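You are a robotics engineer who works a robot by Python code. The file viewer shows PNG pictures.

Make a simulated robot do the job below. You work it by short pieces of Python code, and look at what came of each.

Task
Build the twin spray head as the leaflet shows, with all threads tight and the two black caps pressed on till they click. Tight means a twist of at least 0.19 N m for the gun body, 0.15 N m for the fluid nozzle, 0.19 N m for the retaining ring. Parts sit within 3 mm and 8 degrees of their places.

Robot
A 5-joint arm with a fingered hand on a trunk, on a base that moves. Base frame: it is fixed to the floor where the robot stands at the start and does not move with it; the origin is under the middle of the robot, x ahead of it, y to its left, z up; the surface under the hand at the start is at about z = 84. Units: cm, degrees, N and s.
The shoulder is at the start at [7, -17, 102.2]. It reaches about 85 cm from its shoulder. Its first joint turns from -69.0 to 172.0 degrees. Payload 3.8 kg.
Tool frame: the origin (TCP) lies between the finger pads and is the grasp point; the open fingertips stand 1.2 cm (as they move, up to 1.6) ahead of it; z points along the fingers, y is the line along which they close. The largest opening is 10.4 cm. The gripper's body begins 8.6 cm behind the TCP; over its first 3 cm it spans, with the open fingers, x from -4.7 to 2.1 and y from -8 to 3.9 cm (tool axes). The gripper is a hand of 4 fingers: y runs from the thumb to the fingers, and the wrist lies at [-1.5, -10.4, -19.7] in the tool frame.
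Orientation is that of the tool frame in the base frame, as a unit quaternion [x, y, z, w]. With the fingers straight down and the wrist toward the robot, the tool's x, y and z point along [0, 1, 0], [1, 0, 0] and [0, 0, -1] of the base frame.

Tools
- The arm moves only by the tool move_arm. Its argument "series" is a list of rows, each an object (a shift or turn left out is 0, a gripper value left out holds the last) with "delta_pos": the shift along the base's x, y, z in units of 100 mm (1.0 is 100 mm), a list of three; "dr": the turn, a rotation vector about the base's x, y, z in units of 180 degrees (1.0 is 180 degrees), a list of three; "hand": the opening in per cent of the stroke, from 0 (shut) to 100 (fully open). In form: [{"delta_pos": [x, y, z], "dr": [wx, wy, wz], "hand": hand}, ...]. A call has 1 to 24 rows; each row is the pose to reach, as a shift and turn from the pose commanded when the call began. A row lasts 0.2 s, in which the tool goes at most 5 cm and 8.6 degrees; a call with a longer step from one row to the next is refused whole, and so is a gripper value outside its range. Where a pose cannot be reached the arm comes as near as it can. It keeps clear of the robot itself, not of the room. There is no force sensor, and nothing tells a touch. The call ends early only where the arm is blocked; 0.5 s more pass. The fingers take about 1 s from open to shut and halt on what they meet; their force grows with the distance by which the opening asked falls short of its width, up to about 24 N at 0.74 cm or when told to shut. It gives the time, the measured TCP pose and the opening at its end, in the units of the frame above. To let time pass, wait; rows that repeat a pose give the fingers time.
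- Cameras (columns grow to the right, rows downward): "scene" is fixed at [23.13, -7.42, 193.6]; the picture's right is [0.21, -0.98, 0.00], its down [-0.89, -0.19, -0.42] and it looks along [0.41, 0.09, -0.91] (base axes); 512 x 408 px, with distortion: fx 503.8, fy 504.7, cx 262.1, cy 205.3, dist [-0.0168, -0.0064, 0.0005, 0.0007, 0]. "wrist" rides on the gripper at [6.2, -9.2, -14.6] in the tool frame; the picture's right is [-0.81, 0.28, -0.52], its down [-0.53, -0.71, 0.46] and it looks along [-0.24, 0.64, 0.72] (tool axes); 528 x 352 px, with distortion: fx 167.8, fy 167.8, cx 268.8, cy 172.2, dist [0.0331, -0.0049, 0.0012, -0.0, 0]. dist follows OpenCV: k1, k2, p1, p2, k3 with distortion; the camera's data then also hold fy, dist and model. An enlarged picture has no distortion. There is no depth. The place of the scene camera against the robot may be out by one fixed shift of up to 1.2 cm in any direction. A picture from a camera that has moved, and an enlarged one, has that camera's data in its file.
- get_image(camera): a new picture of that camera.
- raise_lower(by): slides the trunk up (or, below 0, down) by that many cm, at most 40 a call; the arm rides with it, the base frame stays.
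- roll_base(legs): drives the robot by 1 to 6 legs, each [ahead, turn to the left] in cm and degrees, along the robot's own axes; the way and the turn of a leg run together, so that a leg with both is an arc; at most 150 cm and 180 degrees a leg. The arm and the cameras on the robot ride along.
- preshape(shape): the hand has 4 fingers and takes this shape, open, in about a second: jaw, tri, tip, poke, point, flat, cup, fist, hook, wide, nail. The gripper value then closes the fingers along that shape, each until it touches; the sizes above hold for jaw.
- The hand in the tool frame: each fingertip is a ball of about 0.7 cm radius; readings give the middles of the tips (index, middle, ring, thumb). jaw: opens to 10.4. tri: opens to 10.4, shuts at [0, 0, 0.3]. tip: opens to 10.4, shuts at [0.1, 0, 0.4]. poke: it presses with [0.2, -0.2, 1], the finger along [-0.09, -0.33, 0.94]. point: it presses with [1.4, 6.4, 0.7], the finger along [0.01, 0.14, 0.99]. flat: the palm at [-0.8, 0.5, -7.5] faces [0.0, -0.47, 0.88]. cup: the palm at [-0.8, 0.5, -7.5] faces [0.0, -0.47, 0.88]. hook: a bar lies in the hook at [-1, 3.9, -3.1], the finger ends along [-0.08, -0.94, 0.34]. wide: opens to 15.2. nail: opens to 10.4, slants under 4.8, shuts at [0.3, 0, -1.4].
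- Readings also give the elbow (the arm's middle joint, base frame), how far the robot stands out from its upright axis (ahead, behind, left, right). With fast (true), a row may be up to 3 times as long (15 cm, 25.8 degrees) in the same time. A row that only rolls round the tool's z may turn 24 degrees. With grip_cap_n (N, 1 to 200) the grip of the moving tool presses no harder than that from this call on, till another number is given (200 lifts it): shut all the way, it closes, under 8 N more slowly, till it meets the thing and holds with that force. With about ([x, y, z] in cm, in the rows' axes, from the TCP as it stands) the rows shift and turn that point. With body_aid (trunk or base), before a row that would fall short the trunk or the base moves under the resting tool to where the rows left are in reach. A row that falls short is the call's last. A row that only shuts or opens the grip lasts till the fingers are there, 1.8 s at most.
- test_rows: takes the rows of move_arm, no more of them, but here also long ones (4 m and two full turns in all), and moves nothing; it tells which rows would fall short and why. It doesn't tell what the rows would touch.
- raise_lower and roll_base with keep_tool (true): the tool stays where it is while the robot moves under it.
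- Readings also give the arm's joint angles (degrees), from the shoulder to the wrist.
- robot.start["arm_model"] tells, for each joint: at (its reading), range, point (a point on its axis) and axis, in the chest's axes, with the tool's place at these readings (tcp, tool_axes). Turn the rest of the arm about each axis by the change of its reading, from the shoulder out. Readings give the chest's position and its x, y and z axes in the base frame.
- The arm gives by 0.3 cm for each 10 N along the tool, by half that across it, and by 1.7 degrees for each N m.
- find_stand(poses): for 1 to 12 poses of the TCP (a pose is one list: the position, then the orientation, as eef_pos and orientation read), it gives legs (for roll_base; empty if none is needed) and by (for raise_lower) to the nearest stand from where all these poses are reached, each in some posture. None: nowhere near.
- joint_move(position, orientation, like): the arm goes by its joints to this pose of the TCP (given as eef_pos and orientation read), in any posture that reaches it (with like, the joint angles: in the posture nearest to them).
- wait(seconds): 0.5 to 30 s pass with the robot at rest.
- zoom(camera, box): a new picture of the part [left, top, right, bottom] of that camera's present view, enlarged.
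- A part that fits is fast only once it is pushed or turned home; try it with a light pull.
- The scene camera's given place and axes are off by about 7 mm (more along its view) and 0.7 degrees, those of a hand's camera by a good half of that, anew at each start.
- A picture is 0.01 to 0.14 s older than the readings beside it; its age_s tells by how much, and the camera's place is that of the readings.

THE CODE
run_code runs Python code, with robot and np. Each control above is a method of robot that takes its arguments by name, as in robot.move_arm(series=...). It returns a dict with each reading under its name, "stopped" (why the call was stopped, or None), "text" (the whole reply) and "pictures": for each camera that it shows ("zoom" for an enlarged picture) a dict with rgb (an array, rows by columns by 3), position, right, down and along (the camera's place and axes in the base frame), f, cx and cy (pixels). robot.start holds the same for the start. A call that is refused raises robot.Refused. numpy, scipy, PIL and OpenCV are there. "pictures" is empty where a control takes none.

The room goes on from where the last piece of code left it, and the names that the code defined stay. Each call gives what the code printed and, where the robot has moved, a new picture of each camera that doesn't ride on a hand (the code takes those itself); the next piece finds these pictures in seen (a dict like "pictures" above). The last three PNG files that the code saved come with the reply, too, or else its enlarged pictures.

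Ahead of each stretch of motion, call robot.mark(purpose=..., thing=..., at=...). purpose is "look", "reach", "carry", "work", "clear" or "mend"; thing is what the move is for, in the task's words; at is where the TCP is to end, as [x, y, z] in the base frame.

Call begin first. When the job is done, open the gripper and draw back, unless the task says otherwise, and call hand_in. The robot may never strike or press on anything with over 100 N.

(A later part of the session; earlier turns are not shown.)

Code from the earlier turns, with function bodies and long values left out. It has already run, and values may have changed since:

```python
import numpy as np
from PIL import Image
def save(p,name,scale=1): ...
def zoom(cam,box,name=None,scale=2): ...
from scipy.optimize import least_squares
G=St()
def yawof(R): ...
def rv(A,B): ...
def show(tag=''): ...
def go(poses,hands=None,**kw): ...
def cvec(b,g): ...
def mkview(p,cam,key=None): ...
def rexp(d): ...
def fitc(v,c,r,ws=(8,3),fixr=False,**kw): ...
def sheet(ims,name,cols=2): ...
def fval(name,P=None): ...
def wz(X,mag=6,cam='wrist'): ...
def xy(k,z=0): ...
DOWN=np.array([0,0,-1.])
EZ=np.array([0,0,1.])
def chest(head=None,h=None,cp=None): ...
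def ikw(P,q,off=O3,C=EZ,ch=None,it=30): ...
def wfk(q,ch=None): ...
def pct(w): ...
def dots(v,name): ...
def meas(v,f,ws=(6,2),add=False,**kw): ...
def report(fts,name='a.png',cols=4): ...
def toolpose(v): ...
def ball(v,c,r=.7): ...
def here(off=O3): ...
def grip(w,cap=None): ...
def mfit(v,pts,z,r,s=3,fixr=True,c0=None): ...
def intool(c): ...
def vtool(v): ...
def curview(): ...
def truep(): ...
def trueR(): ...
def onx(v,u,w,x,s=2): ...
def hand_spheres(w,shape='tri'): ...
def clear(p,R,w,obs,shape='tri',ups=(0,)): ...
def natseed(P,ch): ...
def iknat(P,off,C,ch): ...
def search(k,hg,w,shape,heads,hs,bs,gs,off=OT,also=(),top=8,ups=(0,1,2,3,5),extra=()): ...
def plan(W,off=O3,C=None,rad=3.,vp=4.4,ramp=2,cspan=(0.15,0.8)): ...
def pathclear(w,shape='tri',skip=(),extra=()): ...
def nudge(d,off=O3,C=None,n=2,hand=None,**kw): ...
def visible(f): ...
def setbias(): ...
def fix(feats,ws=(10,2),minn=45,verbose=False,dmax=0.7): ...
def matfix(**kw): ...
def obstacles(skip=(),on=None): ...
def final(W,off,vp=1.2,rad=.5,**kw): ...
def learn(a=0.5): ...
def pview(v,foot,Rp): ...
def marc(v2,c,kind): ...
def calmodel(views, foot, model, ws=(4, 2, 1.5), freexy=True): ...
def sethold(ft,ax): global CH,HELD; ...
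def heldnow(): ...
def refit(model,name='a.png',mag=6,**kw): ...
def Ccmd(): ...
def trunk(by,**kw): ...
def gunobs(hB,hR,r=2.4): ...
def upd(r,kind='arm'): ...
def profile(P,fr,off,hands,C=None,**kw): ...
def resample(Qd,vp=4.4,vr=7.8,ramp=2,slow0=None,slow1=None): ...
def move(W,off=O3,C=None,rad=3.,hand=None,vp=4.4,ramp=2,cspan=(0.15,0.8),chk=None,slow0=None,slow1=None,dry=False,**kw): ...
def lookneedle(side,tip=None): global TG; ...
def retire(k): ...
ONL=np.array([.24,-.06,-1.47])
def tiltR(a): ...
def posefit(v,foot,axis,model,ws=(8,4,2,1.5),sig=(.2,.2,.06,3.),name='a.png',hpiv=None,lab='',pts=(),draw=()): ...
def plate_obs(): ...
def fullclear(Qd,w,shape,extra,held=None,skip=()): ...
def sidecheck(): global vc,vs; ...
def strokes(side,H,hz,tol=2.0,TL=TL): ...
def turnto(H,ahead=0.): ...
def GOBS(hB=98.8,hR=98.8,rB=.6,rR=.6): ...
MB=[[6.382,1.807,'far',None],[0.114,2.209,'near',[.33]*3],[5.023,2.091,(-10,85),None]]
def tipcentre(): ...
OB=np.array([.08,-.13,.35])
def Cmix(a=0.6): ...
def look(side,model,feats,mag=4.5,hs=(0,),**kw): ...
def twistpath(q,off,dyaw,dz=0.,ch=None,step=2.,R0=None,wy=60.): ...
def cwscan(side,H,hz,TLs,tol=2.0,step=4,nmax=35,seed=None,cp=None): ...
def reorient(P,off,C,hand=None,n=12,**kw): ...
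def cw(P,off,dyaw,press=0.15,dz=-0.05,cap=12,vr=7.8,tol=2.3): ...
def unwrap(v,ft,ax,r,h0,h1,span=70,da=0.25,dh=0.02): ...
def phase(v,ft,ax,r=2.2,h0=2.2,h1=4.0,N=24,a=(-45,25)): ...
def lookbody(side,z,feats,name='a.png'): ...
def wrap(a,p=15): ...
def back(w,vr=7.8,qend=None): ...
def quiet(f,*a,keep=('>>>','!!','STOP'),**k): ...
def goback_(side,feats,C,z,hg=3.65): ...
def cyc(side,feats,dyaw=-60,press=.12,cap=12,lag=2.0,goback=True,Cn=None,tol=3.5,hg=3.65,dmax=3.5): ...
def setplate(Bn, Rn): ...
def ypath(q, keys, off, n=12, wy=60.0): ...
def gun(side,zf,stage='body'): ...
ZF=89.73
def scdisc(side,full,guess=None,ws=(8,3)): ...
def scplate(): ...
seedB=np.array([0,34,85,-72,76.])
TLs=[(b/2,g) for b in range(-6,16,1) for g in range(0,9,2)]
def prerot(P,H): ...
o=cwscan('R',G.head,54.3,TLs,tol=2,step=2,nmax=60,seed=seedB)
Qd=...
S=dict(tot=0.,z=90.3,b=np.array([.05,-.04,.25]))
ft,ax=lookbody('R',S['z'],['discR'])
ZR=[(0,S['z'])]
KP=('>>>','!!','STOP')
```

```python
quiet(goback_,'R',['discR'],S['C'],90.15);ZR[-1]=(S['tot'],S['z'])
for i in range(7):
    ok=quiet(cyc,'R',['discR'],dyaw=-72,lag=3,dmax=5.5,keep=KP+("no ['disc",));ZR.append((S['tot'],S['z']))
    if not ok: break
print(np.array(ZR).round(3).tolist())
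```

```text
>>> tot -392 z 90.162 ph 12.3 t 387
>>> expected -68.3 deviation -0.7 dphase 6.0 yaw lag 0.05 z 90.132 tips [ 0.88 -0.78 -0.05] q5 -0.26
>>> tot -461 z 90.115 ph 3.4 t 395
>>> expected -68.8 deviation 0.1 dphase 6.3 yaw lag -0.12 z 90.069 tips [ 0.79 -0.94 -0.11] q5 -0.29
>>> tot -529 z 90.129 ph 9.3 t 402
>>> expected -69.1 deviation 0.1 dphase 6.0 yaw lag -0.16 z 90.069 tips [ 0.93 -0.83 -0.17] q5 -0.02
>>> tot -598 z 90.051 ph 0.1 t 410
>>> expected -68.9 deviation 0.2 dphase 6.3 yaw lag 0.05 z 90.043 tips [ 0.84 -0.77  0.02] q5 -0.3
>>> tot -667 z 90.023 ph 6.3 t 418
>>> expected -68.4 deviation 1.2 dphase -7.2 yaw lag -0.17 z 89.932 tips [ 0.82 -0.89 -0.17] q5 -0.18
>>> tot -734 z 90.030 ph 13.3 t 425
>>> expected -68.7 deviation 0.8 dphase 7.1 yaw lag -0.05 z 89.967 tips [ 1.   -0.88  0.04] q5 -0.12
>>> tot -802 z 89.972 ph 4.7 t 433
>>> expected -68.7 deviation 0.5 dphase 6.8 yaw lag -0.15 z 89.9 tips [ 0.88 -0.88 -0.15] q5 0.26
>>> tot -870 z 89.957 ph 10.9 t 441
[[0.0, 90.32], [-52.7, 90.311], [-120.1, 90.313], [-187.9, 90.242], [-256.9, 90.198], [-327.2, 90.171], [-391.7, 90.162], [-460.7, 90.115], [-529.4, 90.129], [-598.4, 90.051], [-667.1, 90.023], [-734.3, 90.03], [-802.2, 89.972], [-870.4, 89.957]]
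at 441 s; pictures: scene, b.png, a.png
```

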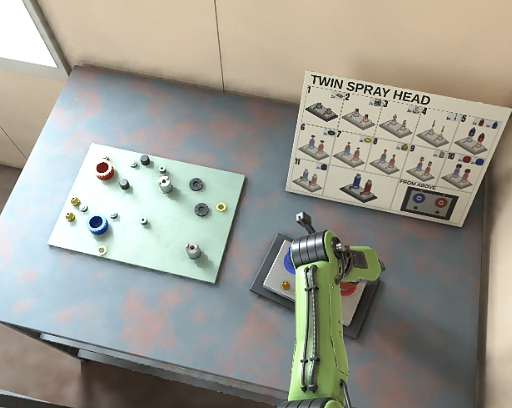

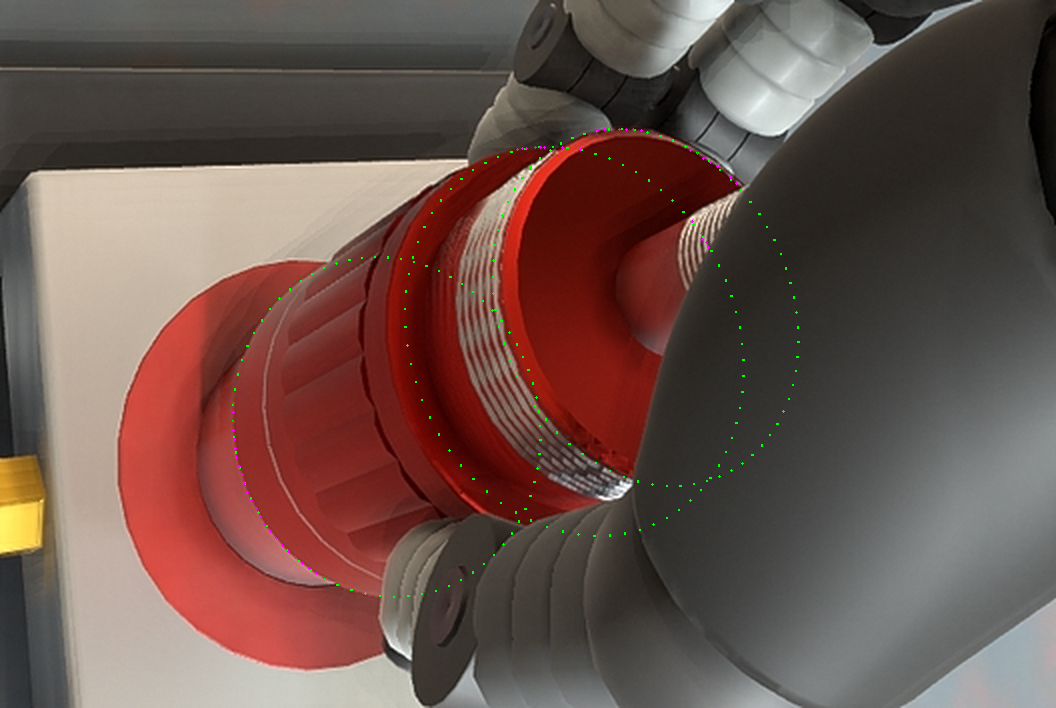

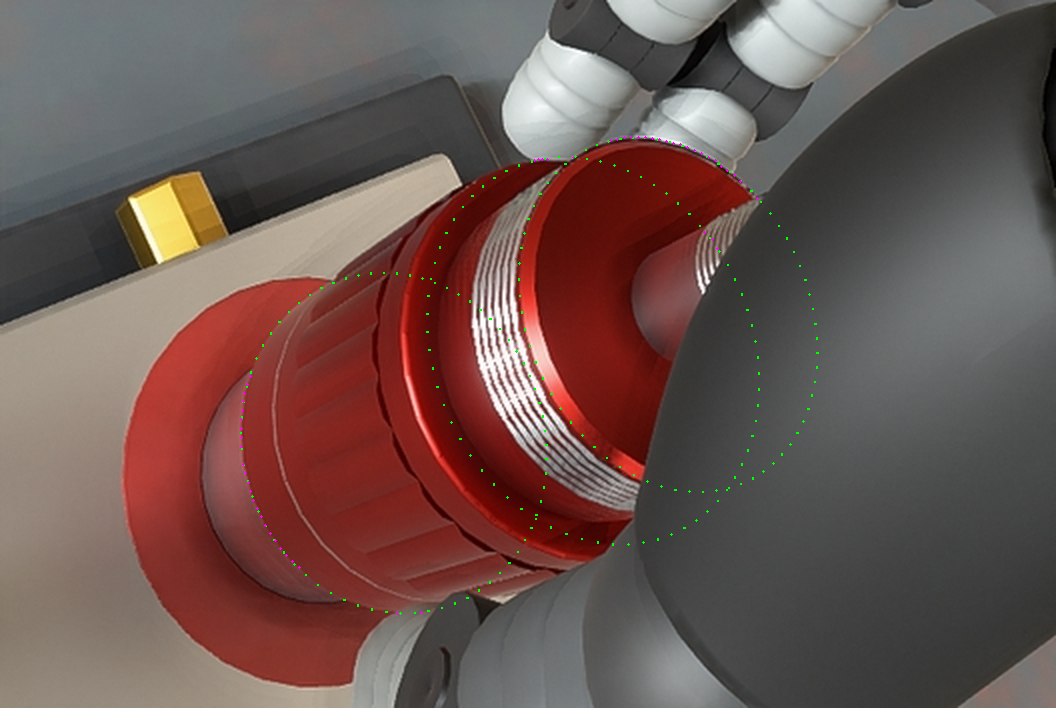

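```python
for i in range(8):
    dy=-min(72,(1385+S['tot'])/(8-i)+3.5)
    ok=quiet(cyc,'R',['discR'],dyaw=dy,lag=3,dmax=5.5,keep=KP+("no ['disc",));ZR.append((S['tot'],S['z']))
    if not ok: break
print([round(z-t*.15/360,3) for t,z in ZR[14:]]);show()
```

```text
>>> expected -64.4 deviation 2.6 dphase -1.8 yaw lag 0.10 z 89.838 tips [ 0.84 -0.87 -0.11] q5 -0.3
>>> tot -932 z 89.913 ph 8.5 t 448
>>> expected -64.9 deviation 0.0 dphase -4.9 yaw lag -0.14 z 89.83 tips [ 0.86 -0.84 -0.08] q5 0.18
>>> tot -997 z 89.897 ph 3.0 t 455
>>> expected -64.7 deviation 1.0 dphase -3.7 yaw lag 0.20 z 89.912 tips [ 0.89 -0.84 -0.07] q5 -0.29
>>> tot -1061 z 89.908 ph 13.8 t 462
>>> expected -64.9 deviation -2.1 dphase -7.0 yaw lag -0.28 z 89.888 tips [ 0.92 -0.97 -0.05] q5 0.07
>>> tot -1128 z 89.820 ph 6.9 t 469
>>> expected -63.8 deviation -0.2 dphase -4.0 yaw lag 0.23 z 89.753 tips [ 0.97 -0.87 -0.09] q5 -0.38
>>> tot -1192 z 89.816 ph 2.0 t 476
>>> expected -64.5 deviation -1.4 dphase -5.9 yaw lag 0.15 z 89.757 tips [ 0.88 -1.03 -0.02] q5 -0.0
>>> tot -1258 z 89.786 ph 10.4 t 483
>>> expected -63.7 deviation -0.1 dphase -3.8 yaw lag 0.08 z 89.709 tips [ 0.86 -0.84 -0.08] q5 -0.15
>>> tot -1322 z 89.793 ph 6.2 t 490
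>>> expected -63.4 deviation -1.8 dphase -5.2 yaw lag 0.16 z 89.743 tips [ 0.89 -0.92 -0.08] q5 -0.38
>>> tot -1387 z 89.724 ph 0.1 t 497
[np.float64(90.301), np.float64(90.313), np.float64(90.35), np.float64(90.29), np.float64(90.313), np.float64(90.31), np.float64(90.343), np.float64(90.301)]
 t=497.4 p=[ 58.   -17.43  93.66] yaw=-66.3 z=[-0.044  0.052 -0.998] open=5.69 q=[  7.2  33.4  71.7 -76.4  81.9] chest=[  1.165  16.633 148.292] head=19.50 | meas-fk [-0.047  0.058 -0.066] [ 0.07 -0.06  0.04] | meas-cmd [0.069 0.033 0.134] [ 0.   0.1 -0.2]
at 497 s; pictures: scene, b.png, a.png
```

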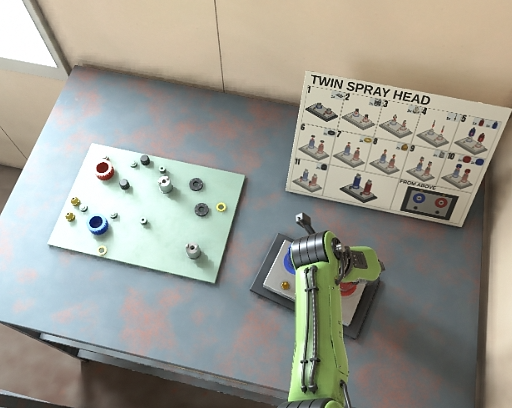

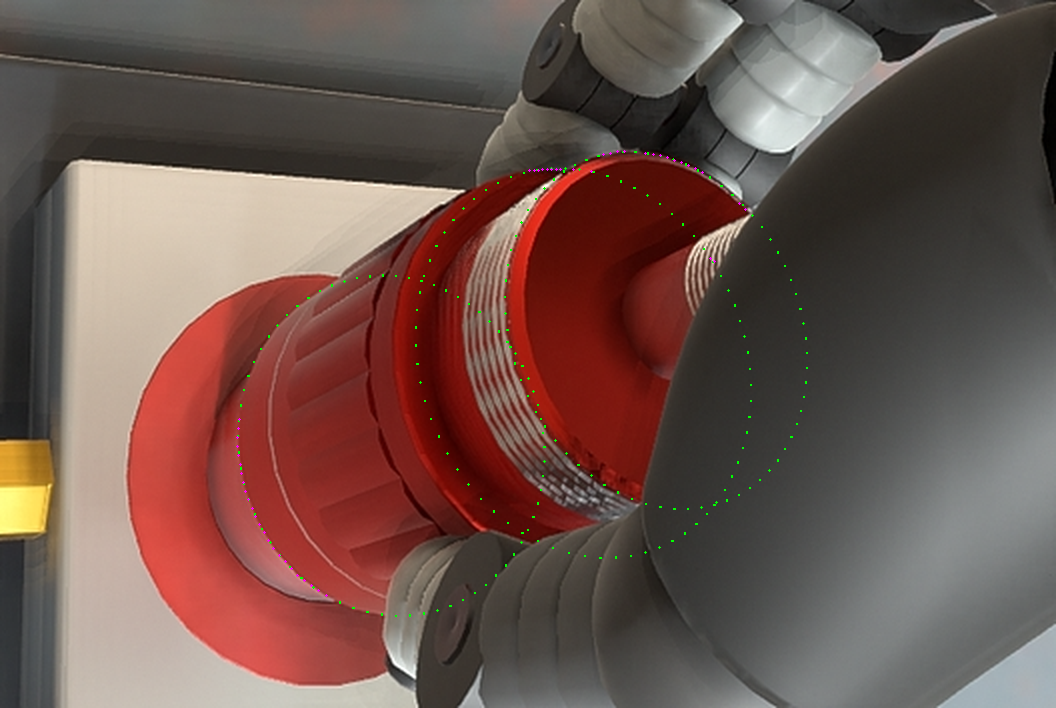

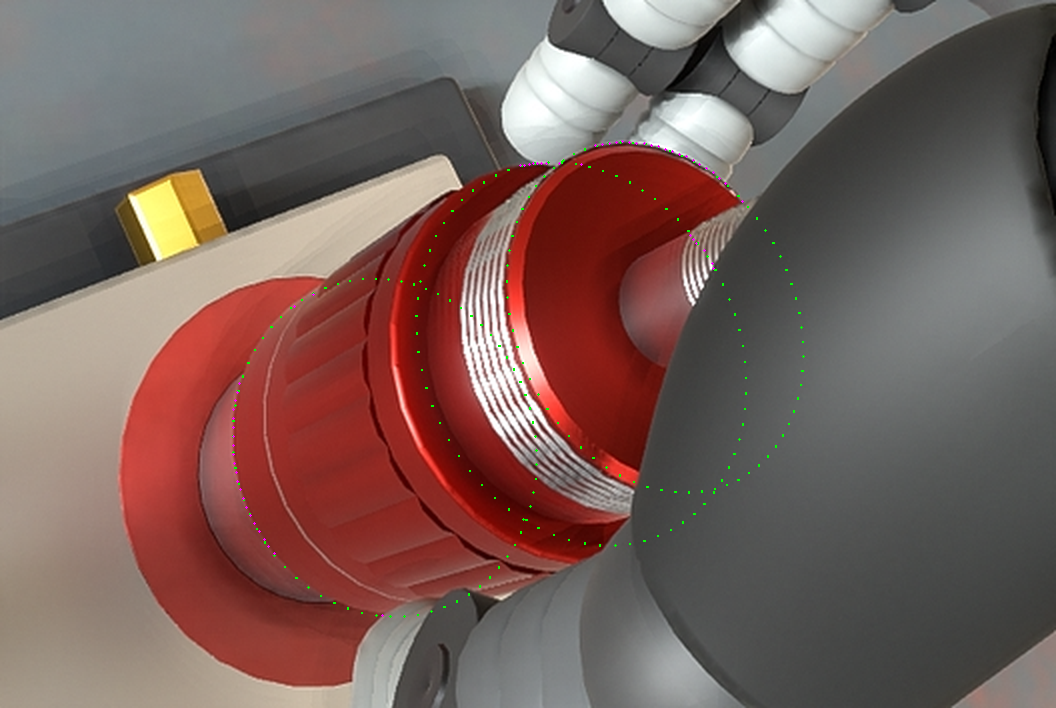

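```python
def rawbody(side,z,name='a.png',model=None,r=2.2,phkw={},hm=3.5,mag=4.5,hg=3.65):
    c,rr=fval('disc'+side);c=c+np.r_[S.get('dp',np.zeros(2)),0]
    t=fitc(wz(c,5),c,rr,ws=(10,2),fixr=True);S['dp']=(t['c']-fval('disc'+side)[0])[:2]
    f0=np.r_[t['c'][:2],z];v=wz(f0+[0,0,hm],mag);G.v=v
    ft,ax=quiet(posefit,v,f0,EZ,model or MB,name=name,sig=(.03,.03,.05,1.))
    return ft,ax,phase(v,ft,ax,**phkw),intool(ft+ax*hg)
def segstroke(side,segs,cap=12,press=.1,stop=7.,first=True,off=None,hg=3.65,per=15,look=None):
    off=OB if off is None else off;look=look or (lambda:rawbody(side,S['z']))
    if first:
        C=G.cmd[1].T@DOWN;q1,e=ikw(xy(side,S['z']+hg)-S['b']-[0,0,press],G.qc,off,C)
        G.twf,G.twres=twistpath(q1,off,-80,-.03,step=1.);G.tw0=G.qc.copy();S['i']=0;S['slip']=0.;S['y']=yawof(G.R);S['C']=C
    for k,d in enumerate(segs):
        i0=S['i'];i1=min(i0+d,len(G.twf)-1);n=max(2,int(np.ceil((i1-i0)/5.5)))
        Qs=[G.twf[int(round(i0+(i1-i0)*(j+1)/n))] for j in range(n)]
        pre=[G.cmd] if first and k==0 else []
        go(pre+[wfk(q) for q in Qs],[0]*(n+len(pre)),grip_cap_n=cap);G.qc=Qs[-1].copy();S['i']=i1;G.tw=G.twf[:i1+1]
        ft,ax,ph,it=look();ex=yawof(G.R)-S['y'];S['y']=yawof(G.R);dv=wrap(ph[0]-S['ph']-ex-1.5,per)+1.5
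        if dv<-3: dv+=per
        S['ph']=ph[0];S['tot']+=ex+dv;S['slip']+=dv
        print('at %d hand %.1f slip %.1f sum %.1f tot %.0f'%(i1,ex,dv,S['slip'],S['tot']),'q',ph[1],'intool',it.round(2),'plate',S['dp'].round(2),'lag %.2f %.2f'%(rv(G.R,G.cmd[1])[2],rv(trueR(),G.cmd[1])[2]),'dq',(G.q-G.qc).round(1),'tips',np.array(G.st['fingertips'])[[0,1,3],:2].ravel())
        if dv>3.5 and S['slip']>stop: return True
    return False
S['dp']=np.zeros(2)
print(rawbody('R',S['z'])[2:],S['dp'])
segstroke('R',[20,10,10,10,10,10])
```

```text
((np.float64(0.4), np.float64(0.5)), array([ 0.077, -0.052,  0.339])) [ 0.002 -0.001]
at 20 hand -19.4 slip 2.8 sum 2.8 tot -1403 q 0.59 intool [ 0.05 -0.18  0.32] plate [-0.02  0.03] lag -0.06 -0.14 dq [ 0.1  0.1  0.5 -0.5  0. ] tips [ 0.87  2.28 -0.95  2.35 -0.13 -2.87]
at 30 hand -10.0 slip 5.0 sum 7.8 tot -1408 q 0.58 intool [ 0.05 -0.2   0.23] plate [-0.05  0.04] lag -0.05 -0.10 dq [-0.1  0.2  0.7 -0.4  0. ] tips [ 0.87  2.28 -0.88  2.4  -0.16 -2.95]
at 501 s; pictures: scene, a.png
```

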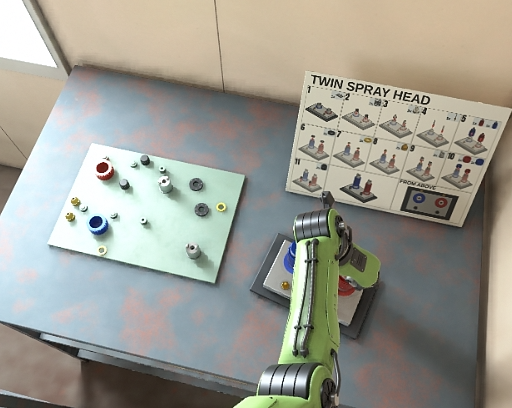

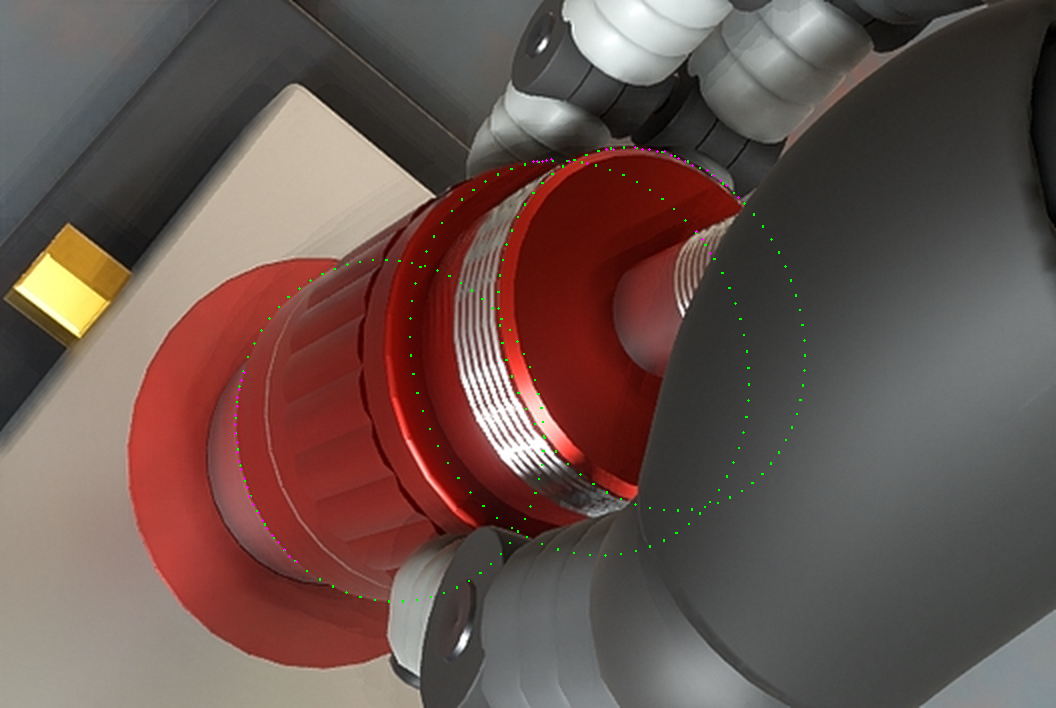

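```python
segstroke('R',[9],first=False)
```

```text
at 39 hand -8.7 slip 4.2 sum 12.1 tot -1413 q 0.59 intool [ 0.1  -0.21  0.25] plate [ 0.06 -0.08] lag 0.20 0.14 dq [-0.2  0.2  0.5 -0.3 -0.2] tips [ 0.87  2.28 -0.87  2.35 -0.16 -2.95]
at 501 s; pictures: scene, a.png
```

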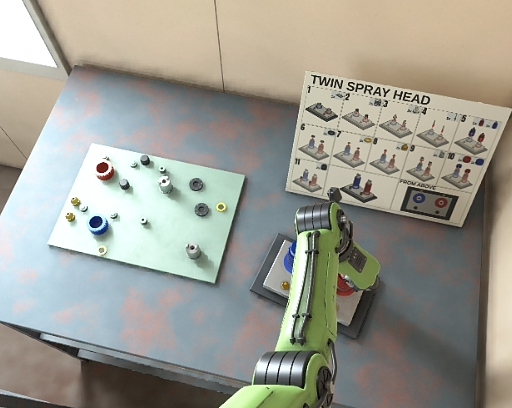

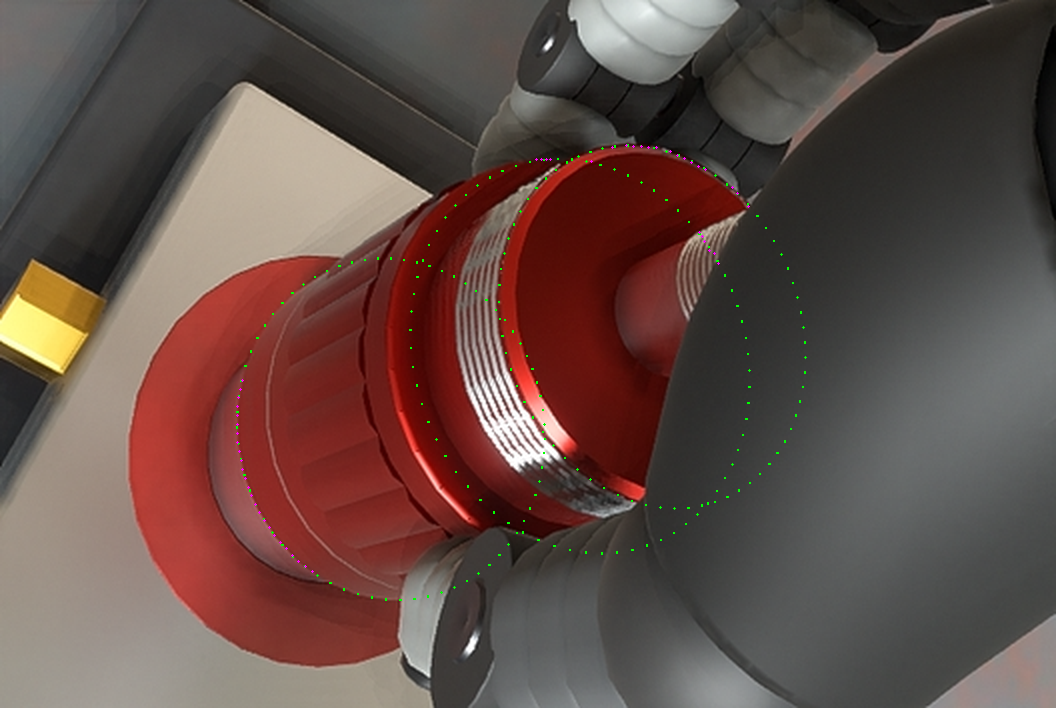

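```python
segstroke('R',[9],first=False)
```

```text
at 48 hand -9.1 slip 4.1 sum 16.1 tot -1418 q 0.55 intool [ 0.09 -0.17  0.32] plate [-0.02 -0.09] lag 0.15 0.21 dq [-0.3  0.2  0.8 -0.2 -0. ] tips [ 0.87  2.28 -0.87  2.35 -0.16 -2.95]
at 502 s; pictures: scene, a.png
```

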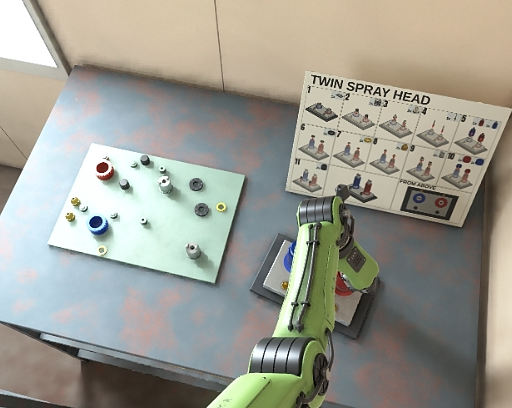

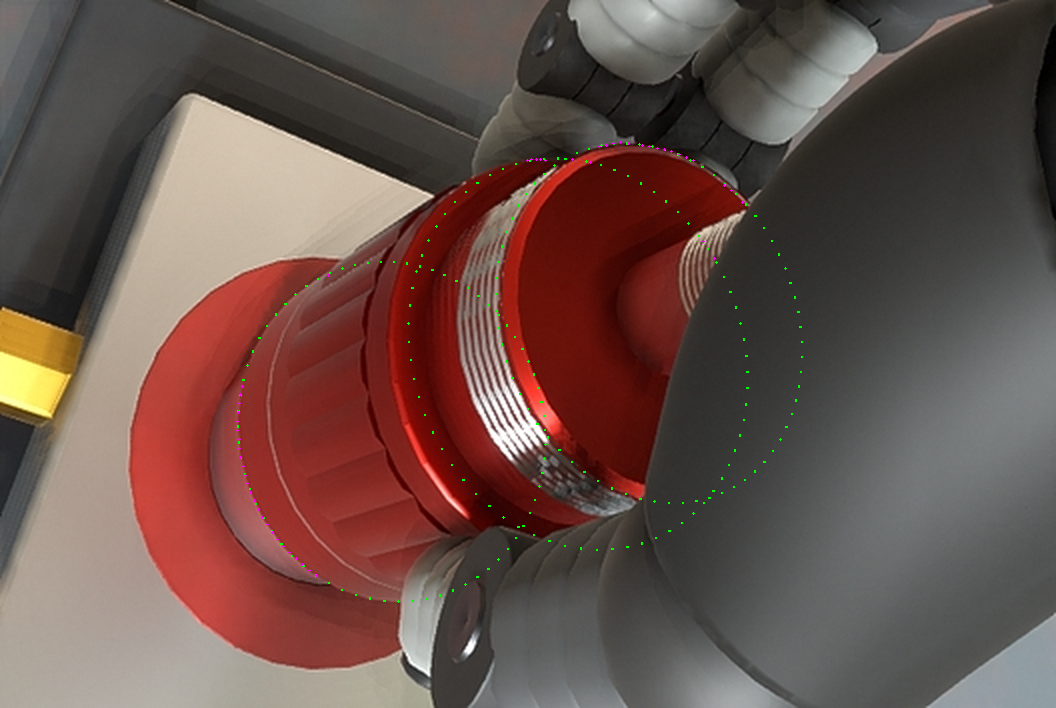

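```python
segstroke('R',[9],first=False,cap=16)
print(G.st['opening'])
```

```text
at 57 hand -8.5 slip 1.5 sum 17.6 tot -1425 q 0.52 intool [ 0.06 -0.19  0.29] plate [-0.02 -0.17] lag 0.65 0.48 dq [-0.5  0.2  1.1 -0.3 -0.4] tips [ 0.87  2.28 -0.87  2.35 -0.23 -2.76]
3.48
at 503 s; pictures: scene, a.png
```

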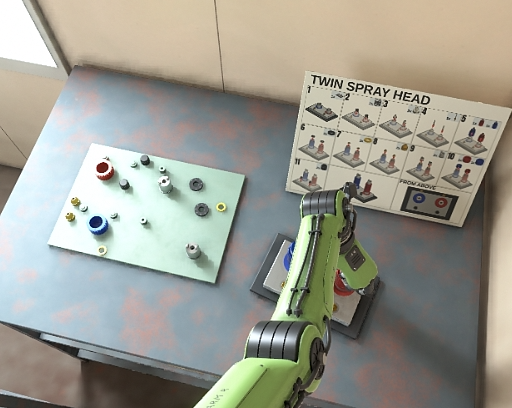

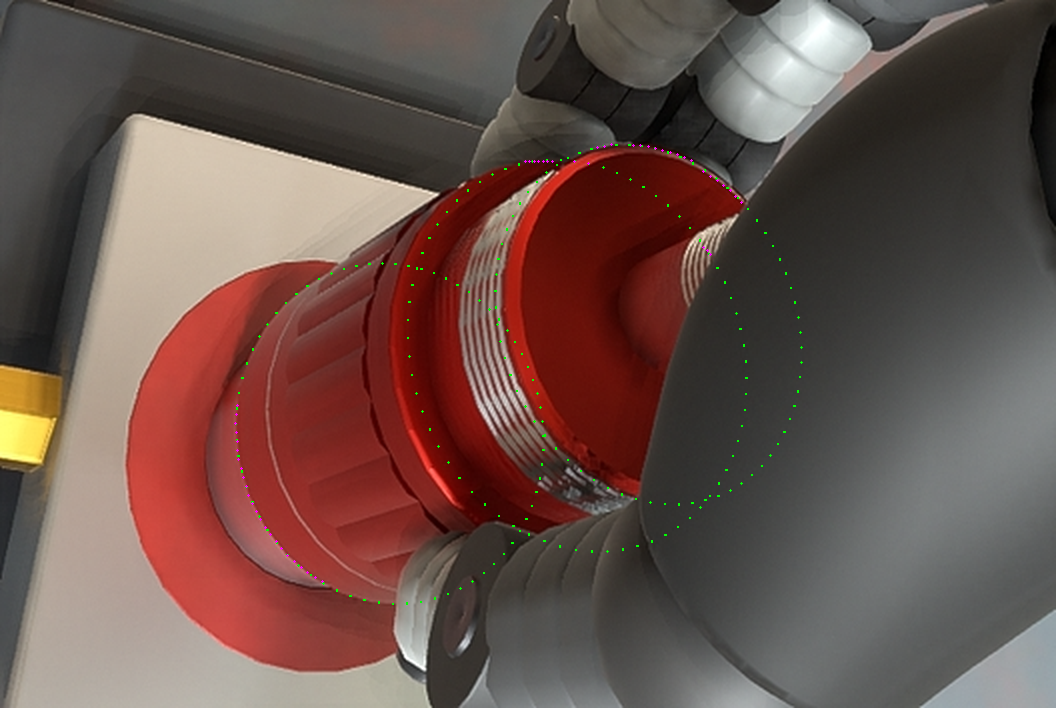

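```python
import cv2
def snap():
    curview();F=G.full;vs=[]
    for box in([0,0,132,88],[132,0,264,88],[264,0,396,88],[396,20,528,108],[0,130,132,218],[0,264,132,352],[150,264,282,352],[200,100,288,158],[190,200,278,258]):
        vs.append(mkview(zoom('wrist',box),'wrist'))
    return dict(vs=vs,full=F,R=G.R.copy(),p=G.p.copy(),q=G.q.copy(),M=curview()['M'],tR=trueR())
def relrot(s0,s1,zs=None):
    # rigid motion of the wrist camera from tracked texture (table plane, far wall)
    rows=[];M0=s0['M'];M1=s1['M'];pos=np.array(s0['full']['position'])
    for k,(a,b) in enumerate(zip(s0['vs'],s1['vs'])):
        ga,gb=[cv2.GaussianBlur(cv2.cvtColor(np.asarray(t['rgb']).astype('uint8'),cv2.COLOR_RGB2GRAY),(0,0),1.2) for t in(a,b)]
        gb=np.clip((gb-gb.mean())*ga.std()/gb.std()+ga.mean(),0,255).astype('uint8')
        p0=cv2.goodFeaturesToTrack(ga,60,0.05,14,blockSize=9)
        if p0 is None: continue
        p1,st,er=cv2.calcOpticalFlowPyrLK(ga,gb,p0,None,winSize=(41,41),maxLevel=3);pb,_,_=cv2.calcOpticalFlowPyrLK(gb,ga,p1,None,winSize=(41,41),maxLevel=3)
        m=(st[:,0]>0)&(np.linalg.norm(pb-p0,axis=2)[:,0]<.3)
        for u,w in zip(p0[m,0],p1[m,0]):
            da=a['M']@np.array([(u[0]-a['cx'])/a['f'],(u[1]-a['cy'])/a['f'],1]);db=b['M']@np.array([(w[0]-b['cx'])/b['f'],(w[1]-b['cy'])/b['f'],1])
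            da/=np.linalg.norm(da);db=M0@M1.T@db;db/=np.linalg.norm(db)
            t=(84.1-pos[2])/da[2] if da[2]<-.05 else 1e9;X=pos+da*t
            if not(33<X[0]<100 and -52<X[1]<65): t=150.
            rows.append((k,da,db,t))
    K=np.array([r[0] for r in rows]);A=np.array([r[1] for r in rows]);B_=np.array([r[2] for r in rows]);T=np.array([r[3] for r in rows])
    def f(x):
        d=A*T[:,None]-x[3:];d/=np.linalg.norm(d,axis=1)[:,None];return ((d@rexp(x[:3]))-B_).ravel()*700
    o=least_squares(f,np.zeros(6),loss='cauchy',f_scale=.3);r=np.linalg.norm(f(o.x).reshape(-1,3),axis=1)
    sd=np.sqrt(np.diag(np.linalg.inv(o.jac.T@o.jac)))*.3
    dtcp=o.x[3:]+(rexp(o.x[:3])-np.eye(3))@(s0['p']-pos)
    print('rot',o.x[:3].round(3),'+-',sd[:3].round(3),'tcp shift',dtcp.round(3),'inl',[int(((K==k)&(r<.8)).sum()) for k in range(9)],'of',len(K),'| readings',rv(s1['R'],s0['R']).round(2),rv(s1['tR'],s0['tR']).round(2),(s1['p']-s0['p']).round(2))
    return o.x
s0=snap()
go([G.cmd],[pct(6.0)]);show()
s1=snap();x=relrot(s0,s1)
print(rawbody('R',S['z'])[2:],S['ph'],S['dp'])
save(G.full,'b.png',2)
```

```text
t=504.1 p=[ 57.89 -17.53  93.46] yaw=-122.6 z=[ 0.039  0.091 -0.995] open=5.95 q=[ 28.7  29.5  42.  -93.2 122.3] chest=[  1.147  16.657 148.319] head=19.50 | meas-fk [-0.007 -0.027 -0.171] [ 0.02 -0.12  0.  ] | meas-cmd [ 0.098 -0.135  0.058] [-0.02 -0.14  0.03]
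rot [-0.034 -0.109 -0.172] +- [0.014 0.025 0.011] tcp shift [ 0.067 -0.02  -0.071] inl [0, 21, 0, 0, 0, 0, 15, 0, 0] of 99 | readings [ 0.09 -0.12 -0.62] [ 0.15  0.03 -0.51] [ 0.01 -0.01 -0.01]
((np.float64(5.7), np.float64(0.55)), array([ 0.001, -0.197,  0.282])) 7.0 [0.067 0.063]
at 504 s; pictures: scene, a.png, b.png
```

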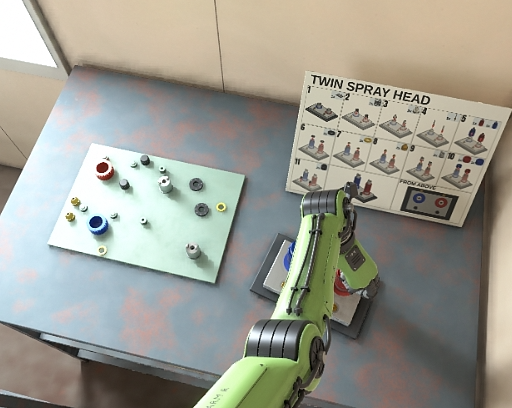

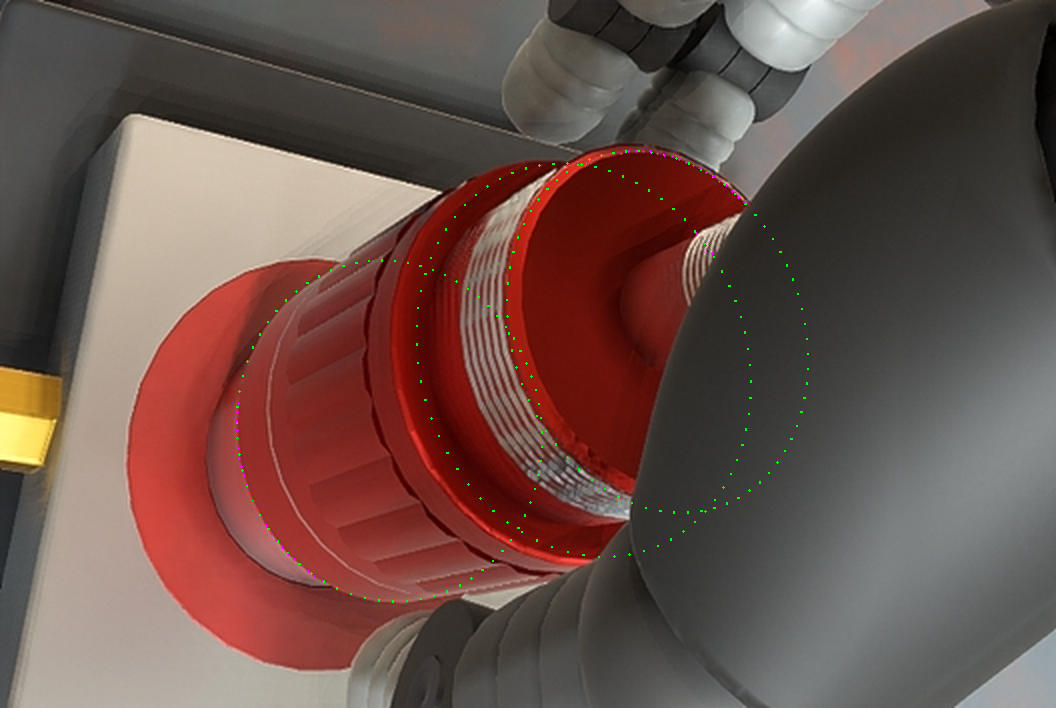

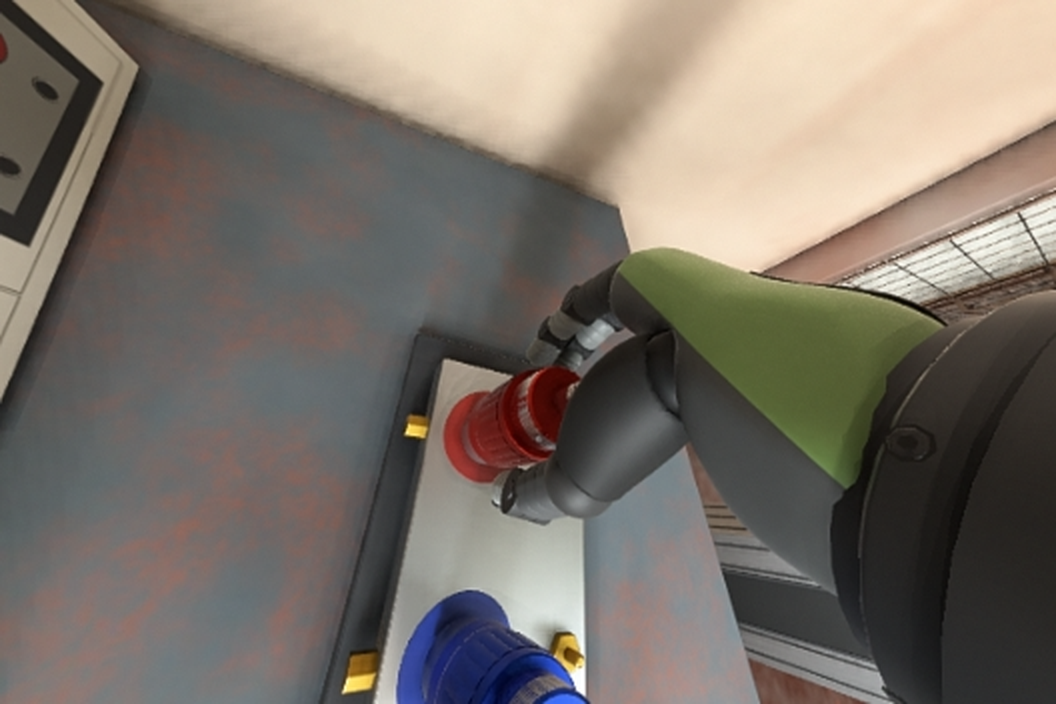

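```python
def boxshift(a,b):
    ga,gb=[cv2.GaussianBlur(cv2.cvtColor(np.asarray(t['rgb']).astype('uint8'),cv2.COLOR_RGB2GRAY).astype(np.float32),(0,0),1.5) for t in(a,b)]
    ga=ga-cv2.GaussianBlur(ga,(0,0),20);gb=gb-cv2.GaussianBlur(gb,(0,0),20)
    Wm=np.eye(2,3,dtype=np.float32)
    try: cc,Wm=cv2.findTransformECC(ga,gb,Wm,cv2.MOTION_TRANSLATION,(3,100,1e-5),None,1)
    except Exception as e: return None
    return cc,Wm[:,2]
for k,(a,b) in enumerate(zip(s0['vs'],s1['vs'])):
    r=boxshift(a,b)
    d=a['M'][:,2];pred=a['M'].T@np.cross([0,0,np.radians(1.)],d)*a['f']
    print(k,None if r is None else (round(r[0],3),r[1].round(2)),'f',round(a['f']),b['f']-a['f'],b['cx']-a['cx'],'rel',rv(s0['M'].T@a['M'],s1['M'].T@b['M']).round(3),'pred per -1deg',pred[:2].round(1),a['rgb'].shape)
sheet([Image.fromarray(np.asarray(t['rgb']).astype('uint8')) for t in s0['vs']],'a.png',3)
```

```text
0 (0.967, array([-12.5 ,   1.99], dtype=float32)) f 694 0.0 0.0 rel [0. 0. 0.] pred per -1deg [-4.6 -6.1] (354, 528, 3)
1 (0.988, array([-0.19, -0.75], dtype=float32)) f 688 0.0 0.0 rel [0. 0. 0.] pred per -1deg [-4.5 -6. ] (354, 528, 3)
2 (0.954, array([-4.75, -4.15], dtype=float32)) f 685 0.0 0.0 rel [0. 0. 0.] pred per -1deg [-4.5 -6. ] (354, 528, 3)
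3 (0.979, array([-5.78, -8.8 ], dtype=float32)) f 691 0.0 0.0 rel [0. 0. 0.] pred per -1deg [-4.5 -6. ] (354, 528, 3)
4 (0.936, array([-5.51,  2.16], dtype=float32)) f 690 0.0 0.0 rel [0. 0. 0.] pred per -1deg [-4.5 -6. ] (354, 528, 3)
5 (0.885, array([1.86, 6.76], dtype=float32)) f 696 0.0 0.0 rel [0. 0. 0.] pred per -1deg [-4.6 -6.1] (354, 528, 3)
6 (0.98, array([ 4.91, -0.03], dtype=float32)) f 686 0.0 0.0 rel [0. 0. 0.] pred per -1deg [-4.5 -6. ] (354, 528, 3)
7 (0.873, array([ 17.97, -31.05], dtype=float32)) f 1010 0.0 0.0 rel [0. 0. 0.] pred per -1deg [-6.6 -8.8] (354, 528, 3)
8 (0.763, array([0.54, 0.99], dtype=float32)) f 1014 0.0 0.0 rel [0. 0. 0.] pred per -1deg [-6.7 -8.9] (354, 528, 3)
at 504 s; pictures: a.png
```

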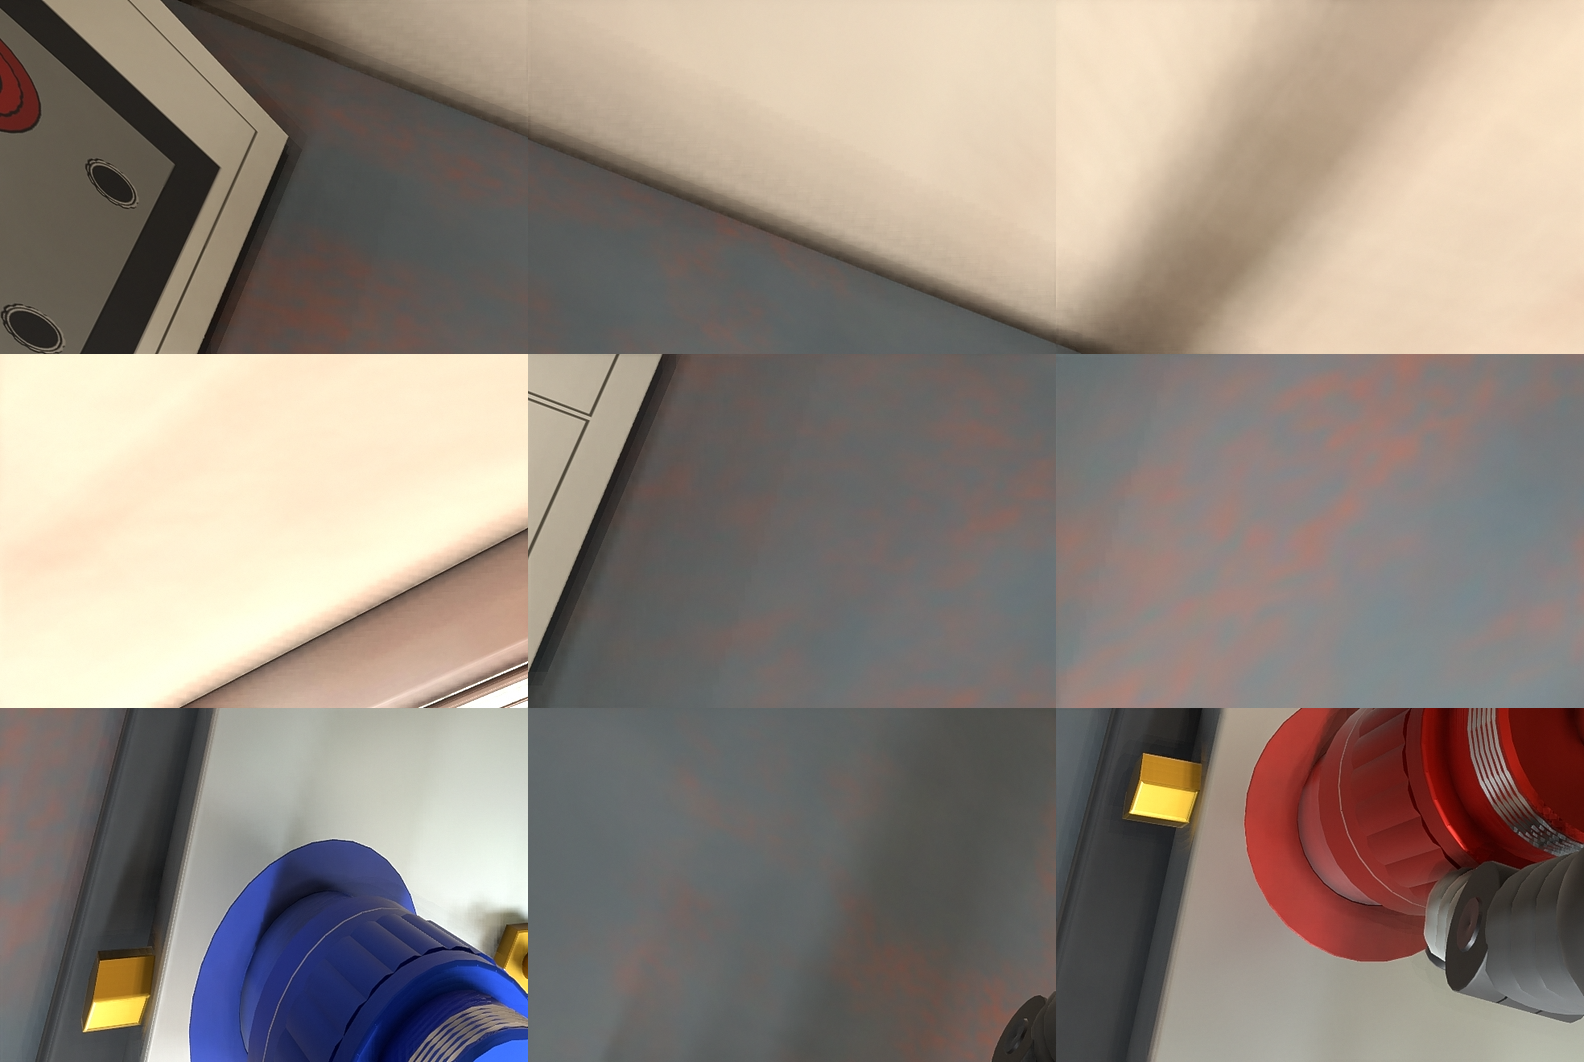

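```python
def snap():
    curview();F=G.full;vs=[]
    for box in([0,0,176,117],[176,0,352,117],[352,40,528,157],[0,117,176,234],[0,235,176,352],[150,235,326,352],[150,117,270,235],[300,260,438,352]):
        vs.append(mkview(zoom('wrist',box),'wrist'))
    return dict(vs=vs,full=F,R=G.R.copy(),p=G.p.copy(),q=G.q.copy(),M=curview()['M'],tR=trueR())
def relrot(s0,s1):
    rows=[];M0=s0['M'];M1=s1['M'];pos=np.array(s0['full']['position'])
    for k,(a,b) in enumerate(zip(s0['vs'],s1['vs'])):
        def pre(t):
            im=np.asarray(t['rgb']).astype(np.float32);g=im.mean(2)+2.5*np.clip(im[...,0]-im[...,2],-25,25);g=cv2.GaussianBlur(g,(0,0),1.5);g=g-cv2.GaussianBlur(g,(0,0),15);return g
        ga,gb=pre(a),pre(b);H_,W_=ga.shape
        for y in range(45,H_-45,44):
            for x_ in range(45,W_-45,44):
                Tm=ga[y-28:y+29,x_-28:x_+29];gy,gx=np.gradient(Tm);ev=np.linalg.eigvalsh([[np.mean(gx*gx),np.mean(gx*gy)],[np.mean(gx*gy),np.mean(gy*gy)]])
                if ev[0]<0.15 or ev[0]<0.15*ev[1]: continue
                cc=cv2.matchTemplate(gb[y-45:y+46,x_-45:x_+46],Tm,cv2.TM_CCOEFF_NORMED);j,i=np.unravel_index(cc.argmax(),cc.shape)
                if cc[j,i]<.85 or min(i,j)<1 or max(i,j)>=len(cc)-1: continue
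                g_=np.array([cc[j,i+1]-cc[j,i-1],cc[j+1,i]-cc[j-1,i]])/2;hx=(cc[j+1,i+1]+cc[j-1,i-1]-cc[j+1,i-1]-cc[j-1,i+1])/4
                d=-np.linalg.solve([[cc[j,i+1]+cc[j,i-1]-2*cc[j,i],hx],[hx,cc[j+1,i]+cc[j-1,i]-2*cc[j,i]]],g_)
                if abs(d).max()>1.2: continue
                w=np.array([x_+i-17+d[0],y+j-17+d[1]])
                da=M0@np.array([(x_-a['cx'])/a['f'],(y-a['cy'])/a['f'],1]);db=M0@np.array([(w[0]-b['cx'])/b['f'],(w[1]-b['cy'])/b['f'],1])
                da/=np.linalg.norm(da);db/=np.linalg.norm(db)
                t=(84.1-pos[2])/da[2] if da[2]<-.05 else 1e9;X=pos+da*t
                if not(33<X[0]<95 and -52<X[1]<65): t=120.
                if np.linalg.norm(w-[x_,y])<.25 and k in(2,5,6,7): continue
                rows.append((k,da,db,t))
    K=np.array([r[0] for r in rows]);A=np.array([r[1] for r in rows]);B_=np.array([r[2] for r in rows]);T=np.array([r[3] for r in rows])
    def f(x):
        d=A*T[:,None]-x[3:];d/=np.linalg.norm(d,axis=1)[:,None];return ((d@rexp(x[:3]))-B_).ravel()*500
    x=np.zeros(6)
    for fs in(5,2,.7,.3): o=least_squares(f,x,loss='cauchy',f_scale=fs,x_scale=.1);x=o.x
    r=np.linalg.norm(f(x).reshape(-1,3),axis=1);sd=np.sqrt(np.diag(np.linalg.inv(o.jac.T@o.jac)))*.3
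    dtcp=x[3:]+(rexp(x[:3])-np.eye(3))@(s0['p']-pos)
    print('rot',x[:3].round(3),'+-',sd[:3].round(3),'tcp shift',dtcp.round(3),'inl',[int(((K==k)&(r<.8)).sum()) for k in range(len(s0['vs']))],'of',len(K),'| readings',rv(s1['R'],s0['R']).round(2),rv(s1['tR'],s0['tR']).round(2),(s1['p']-s0['p']).round(2))
    return x
x=relrot(s0,s1)
```

```text
rot [ 0.061 -0.039 -0.572] +- [0.016 0.018 0.006] tcp shift [ 0.002  0.003 -0.022] inl [24, 14, 0, 0, 49, 58, 17, 45, 8] of 218 | readings [ 0.09 -0.12 -0.62] [ 0.15  0.03 -0.51] [ 0.01 -0.01 -0.01]
at 504 s; pictures: none, as the robot has not moved
```

```python
tt=scplate()
TLs2=[(b,g) for b in range(0,16,1) for g in range(0,13,3)]
for H in (19.5,24,28.5):
    o=cwscan('B',H,54.9,TLs2,tol=1.5,step=2,nmax=20,seed=seedB)
    print(H,[(int(x[0]),tuple(map(float,x[1])),x[2],x[4]) for x in o[:4]])
# discs and seals: what headings reach them and both guns?
for H in (19.5,24,28.5):
  for h in (148.3,140,132):
    ch=chest(H,h);row=[]
    for k,z in (('disc1',85.5),('disc2',85.5),('seal1',85.5),('seal2',85.5),('B',96.5),('B',100),('R',96.5),('R',100)):
        q=iknat(xy(k,z),ONL,EZ,ch);row.append((k,None if q is None else round(yawof(wfk(q,ch)[1]))))
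    print(H,h,row)
```

```text
B (array([-0.009, -0.029,  0.   ]), 36, 0.3)
R (array([-0.004,  0.003,  0.   ]), 23, 0.26)
19.5 [(40, (14.0, 0.0), -70, array([ 18.,  24.,  67., -83.,  83.])), (40, (15.0, 3.0), -70, array([ 20.,  24.,  63., -84.,  80.])), (40, (15.0, 6.0), -54, array([ 20.,  24.,  64., -81.,  65.])), (36, (15.0, 0.0), -83, array([ 20.,  23.,  63., -87.,  94.]))]
24 [(40, (10.0, 0.0), -71, array([ 13.,  28.,  70., -84.,  89.])), (40, (10.0, 3.0), -62, array([ 13.,  28.,  70., -82.,  79.])), (40, (11.0, 6.0), -59, array([ 15.,  28.,  68., -83.,  74.])), (40, (12.0, 9.0), -52, array([ 16.,  27.,  67., -82.,  66.]))]
28.5 [(40, (5.0, 0.0), -62, array([  5.,  32.,  76., -80.,  88.])), (40, (6.0, 0.0), -73, array([  8.,  31.,  73., -85.,  95.])), (40, (6.0, 3.0), -65, array([  8.,  31.,  73., -84.,  87.])), (40, (6.0, 6.0), -54, array([  7.,  32.,  74., -81.,  77.]))]
19.5 148.3 [('disc1', None), ('disc2', None), ('seal1', None), ('seal2', 40), ('B', -26), ('B', -30), ('R', -55), ('R', -65)]
19.5 140 [('disc1', 11), ('disc2', None), ('seal1', 5), ('seal2', 43), ('B', -37), ('B', -41), ('R', -82), ('R', -95)]
19.5 132 [('disc1', 9), ('disc2', 12), ('seal1', 3), ('seal2', 46), ('B', -46), ('B', -50), ('R', None), ('R', None)]
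24 148.3 [('disc1', None), ('disc2', None), ('seal1', None), ('seal2', 39), ('B', -32), ('B', -38), ('R', -81), ('R', None)]
24 140 [('disc1', 8), ('disc2', None), ('seal1', 2), ('seal2', 41), ('B', -48), ('B', -55), ('R', None), ('R', None)]
24 132 [('disc1', 6), ('disc2', 9), ('seal1', -1), ('seal2', 43), ('B', -62), ('B', None), ('R', None), ('R', None)]
28.5 148.3 [('disc1', None), ('disc2', None), ('seal1', None), ('seal2', 38), ('B', -41), ('B', -52), ('R', None), ('R', None)]
28.5 140 [('disc1', 5), ('disc2', None), ('seal1', -1), ('seal2', 39), ('B', -69), ('B', None), ('R', None), ('R', None)]
28.5 132 [('disc1', 2), ('disc2', 5), ('seal1', -5), ('seal2', 41), ('B', None), ('B', None), ('R', None), ('R', None)]
at 504 s; pictures: 1103_zoom.png, 1104_zoom.png
```

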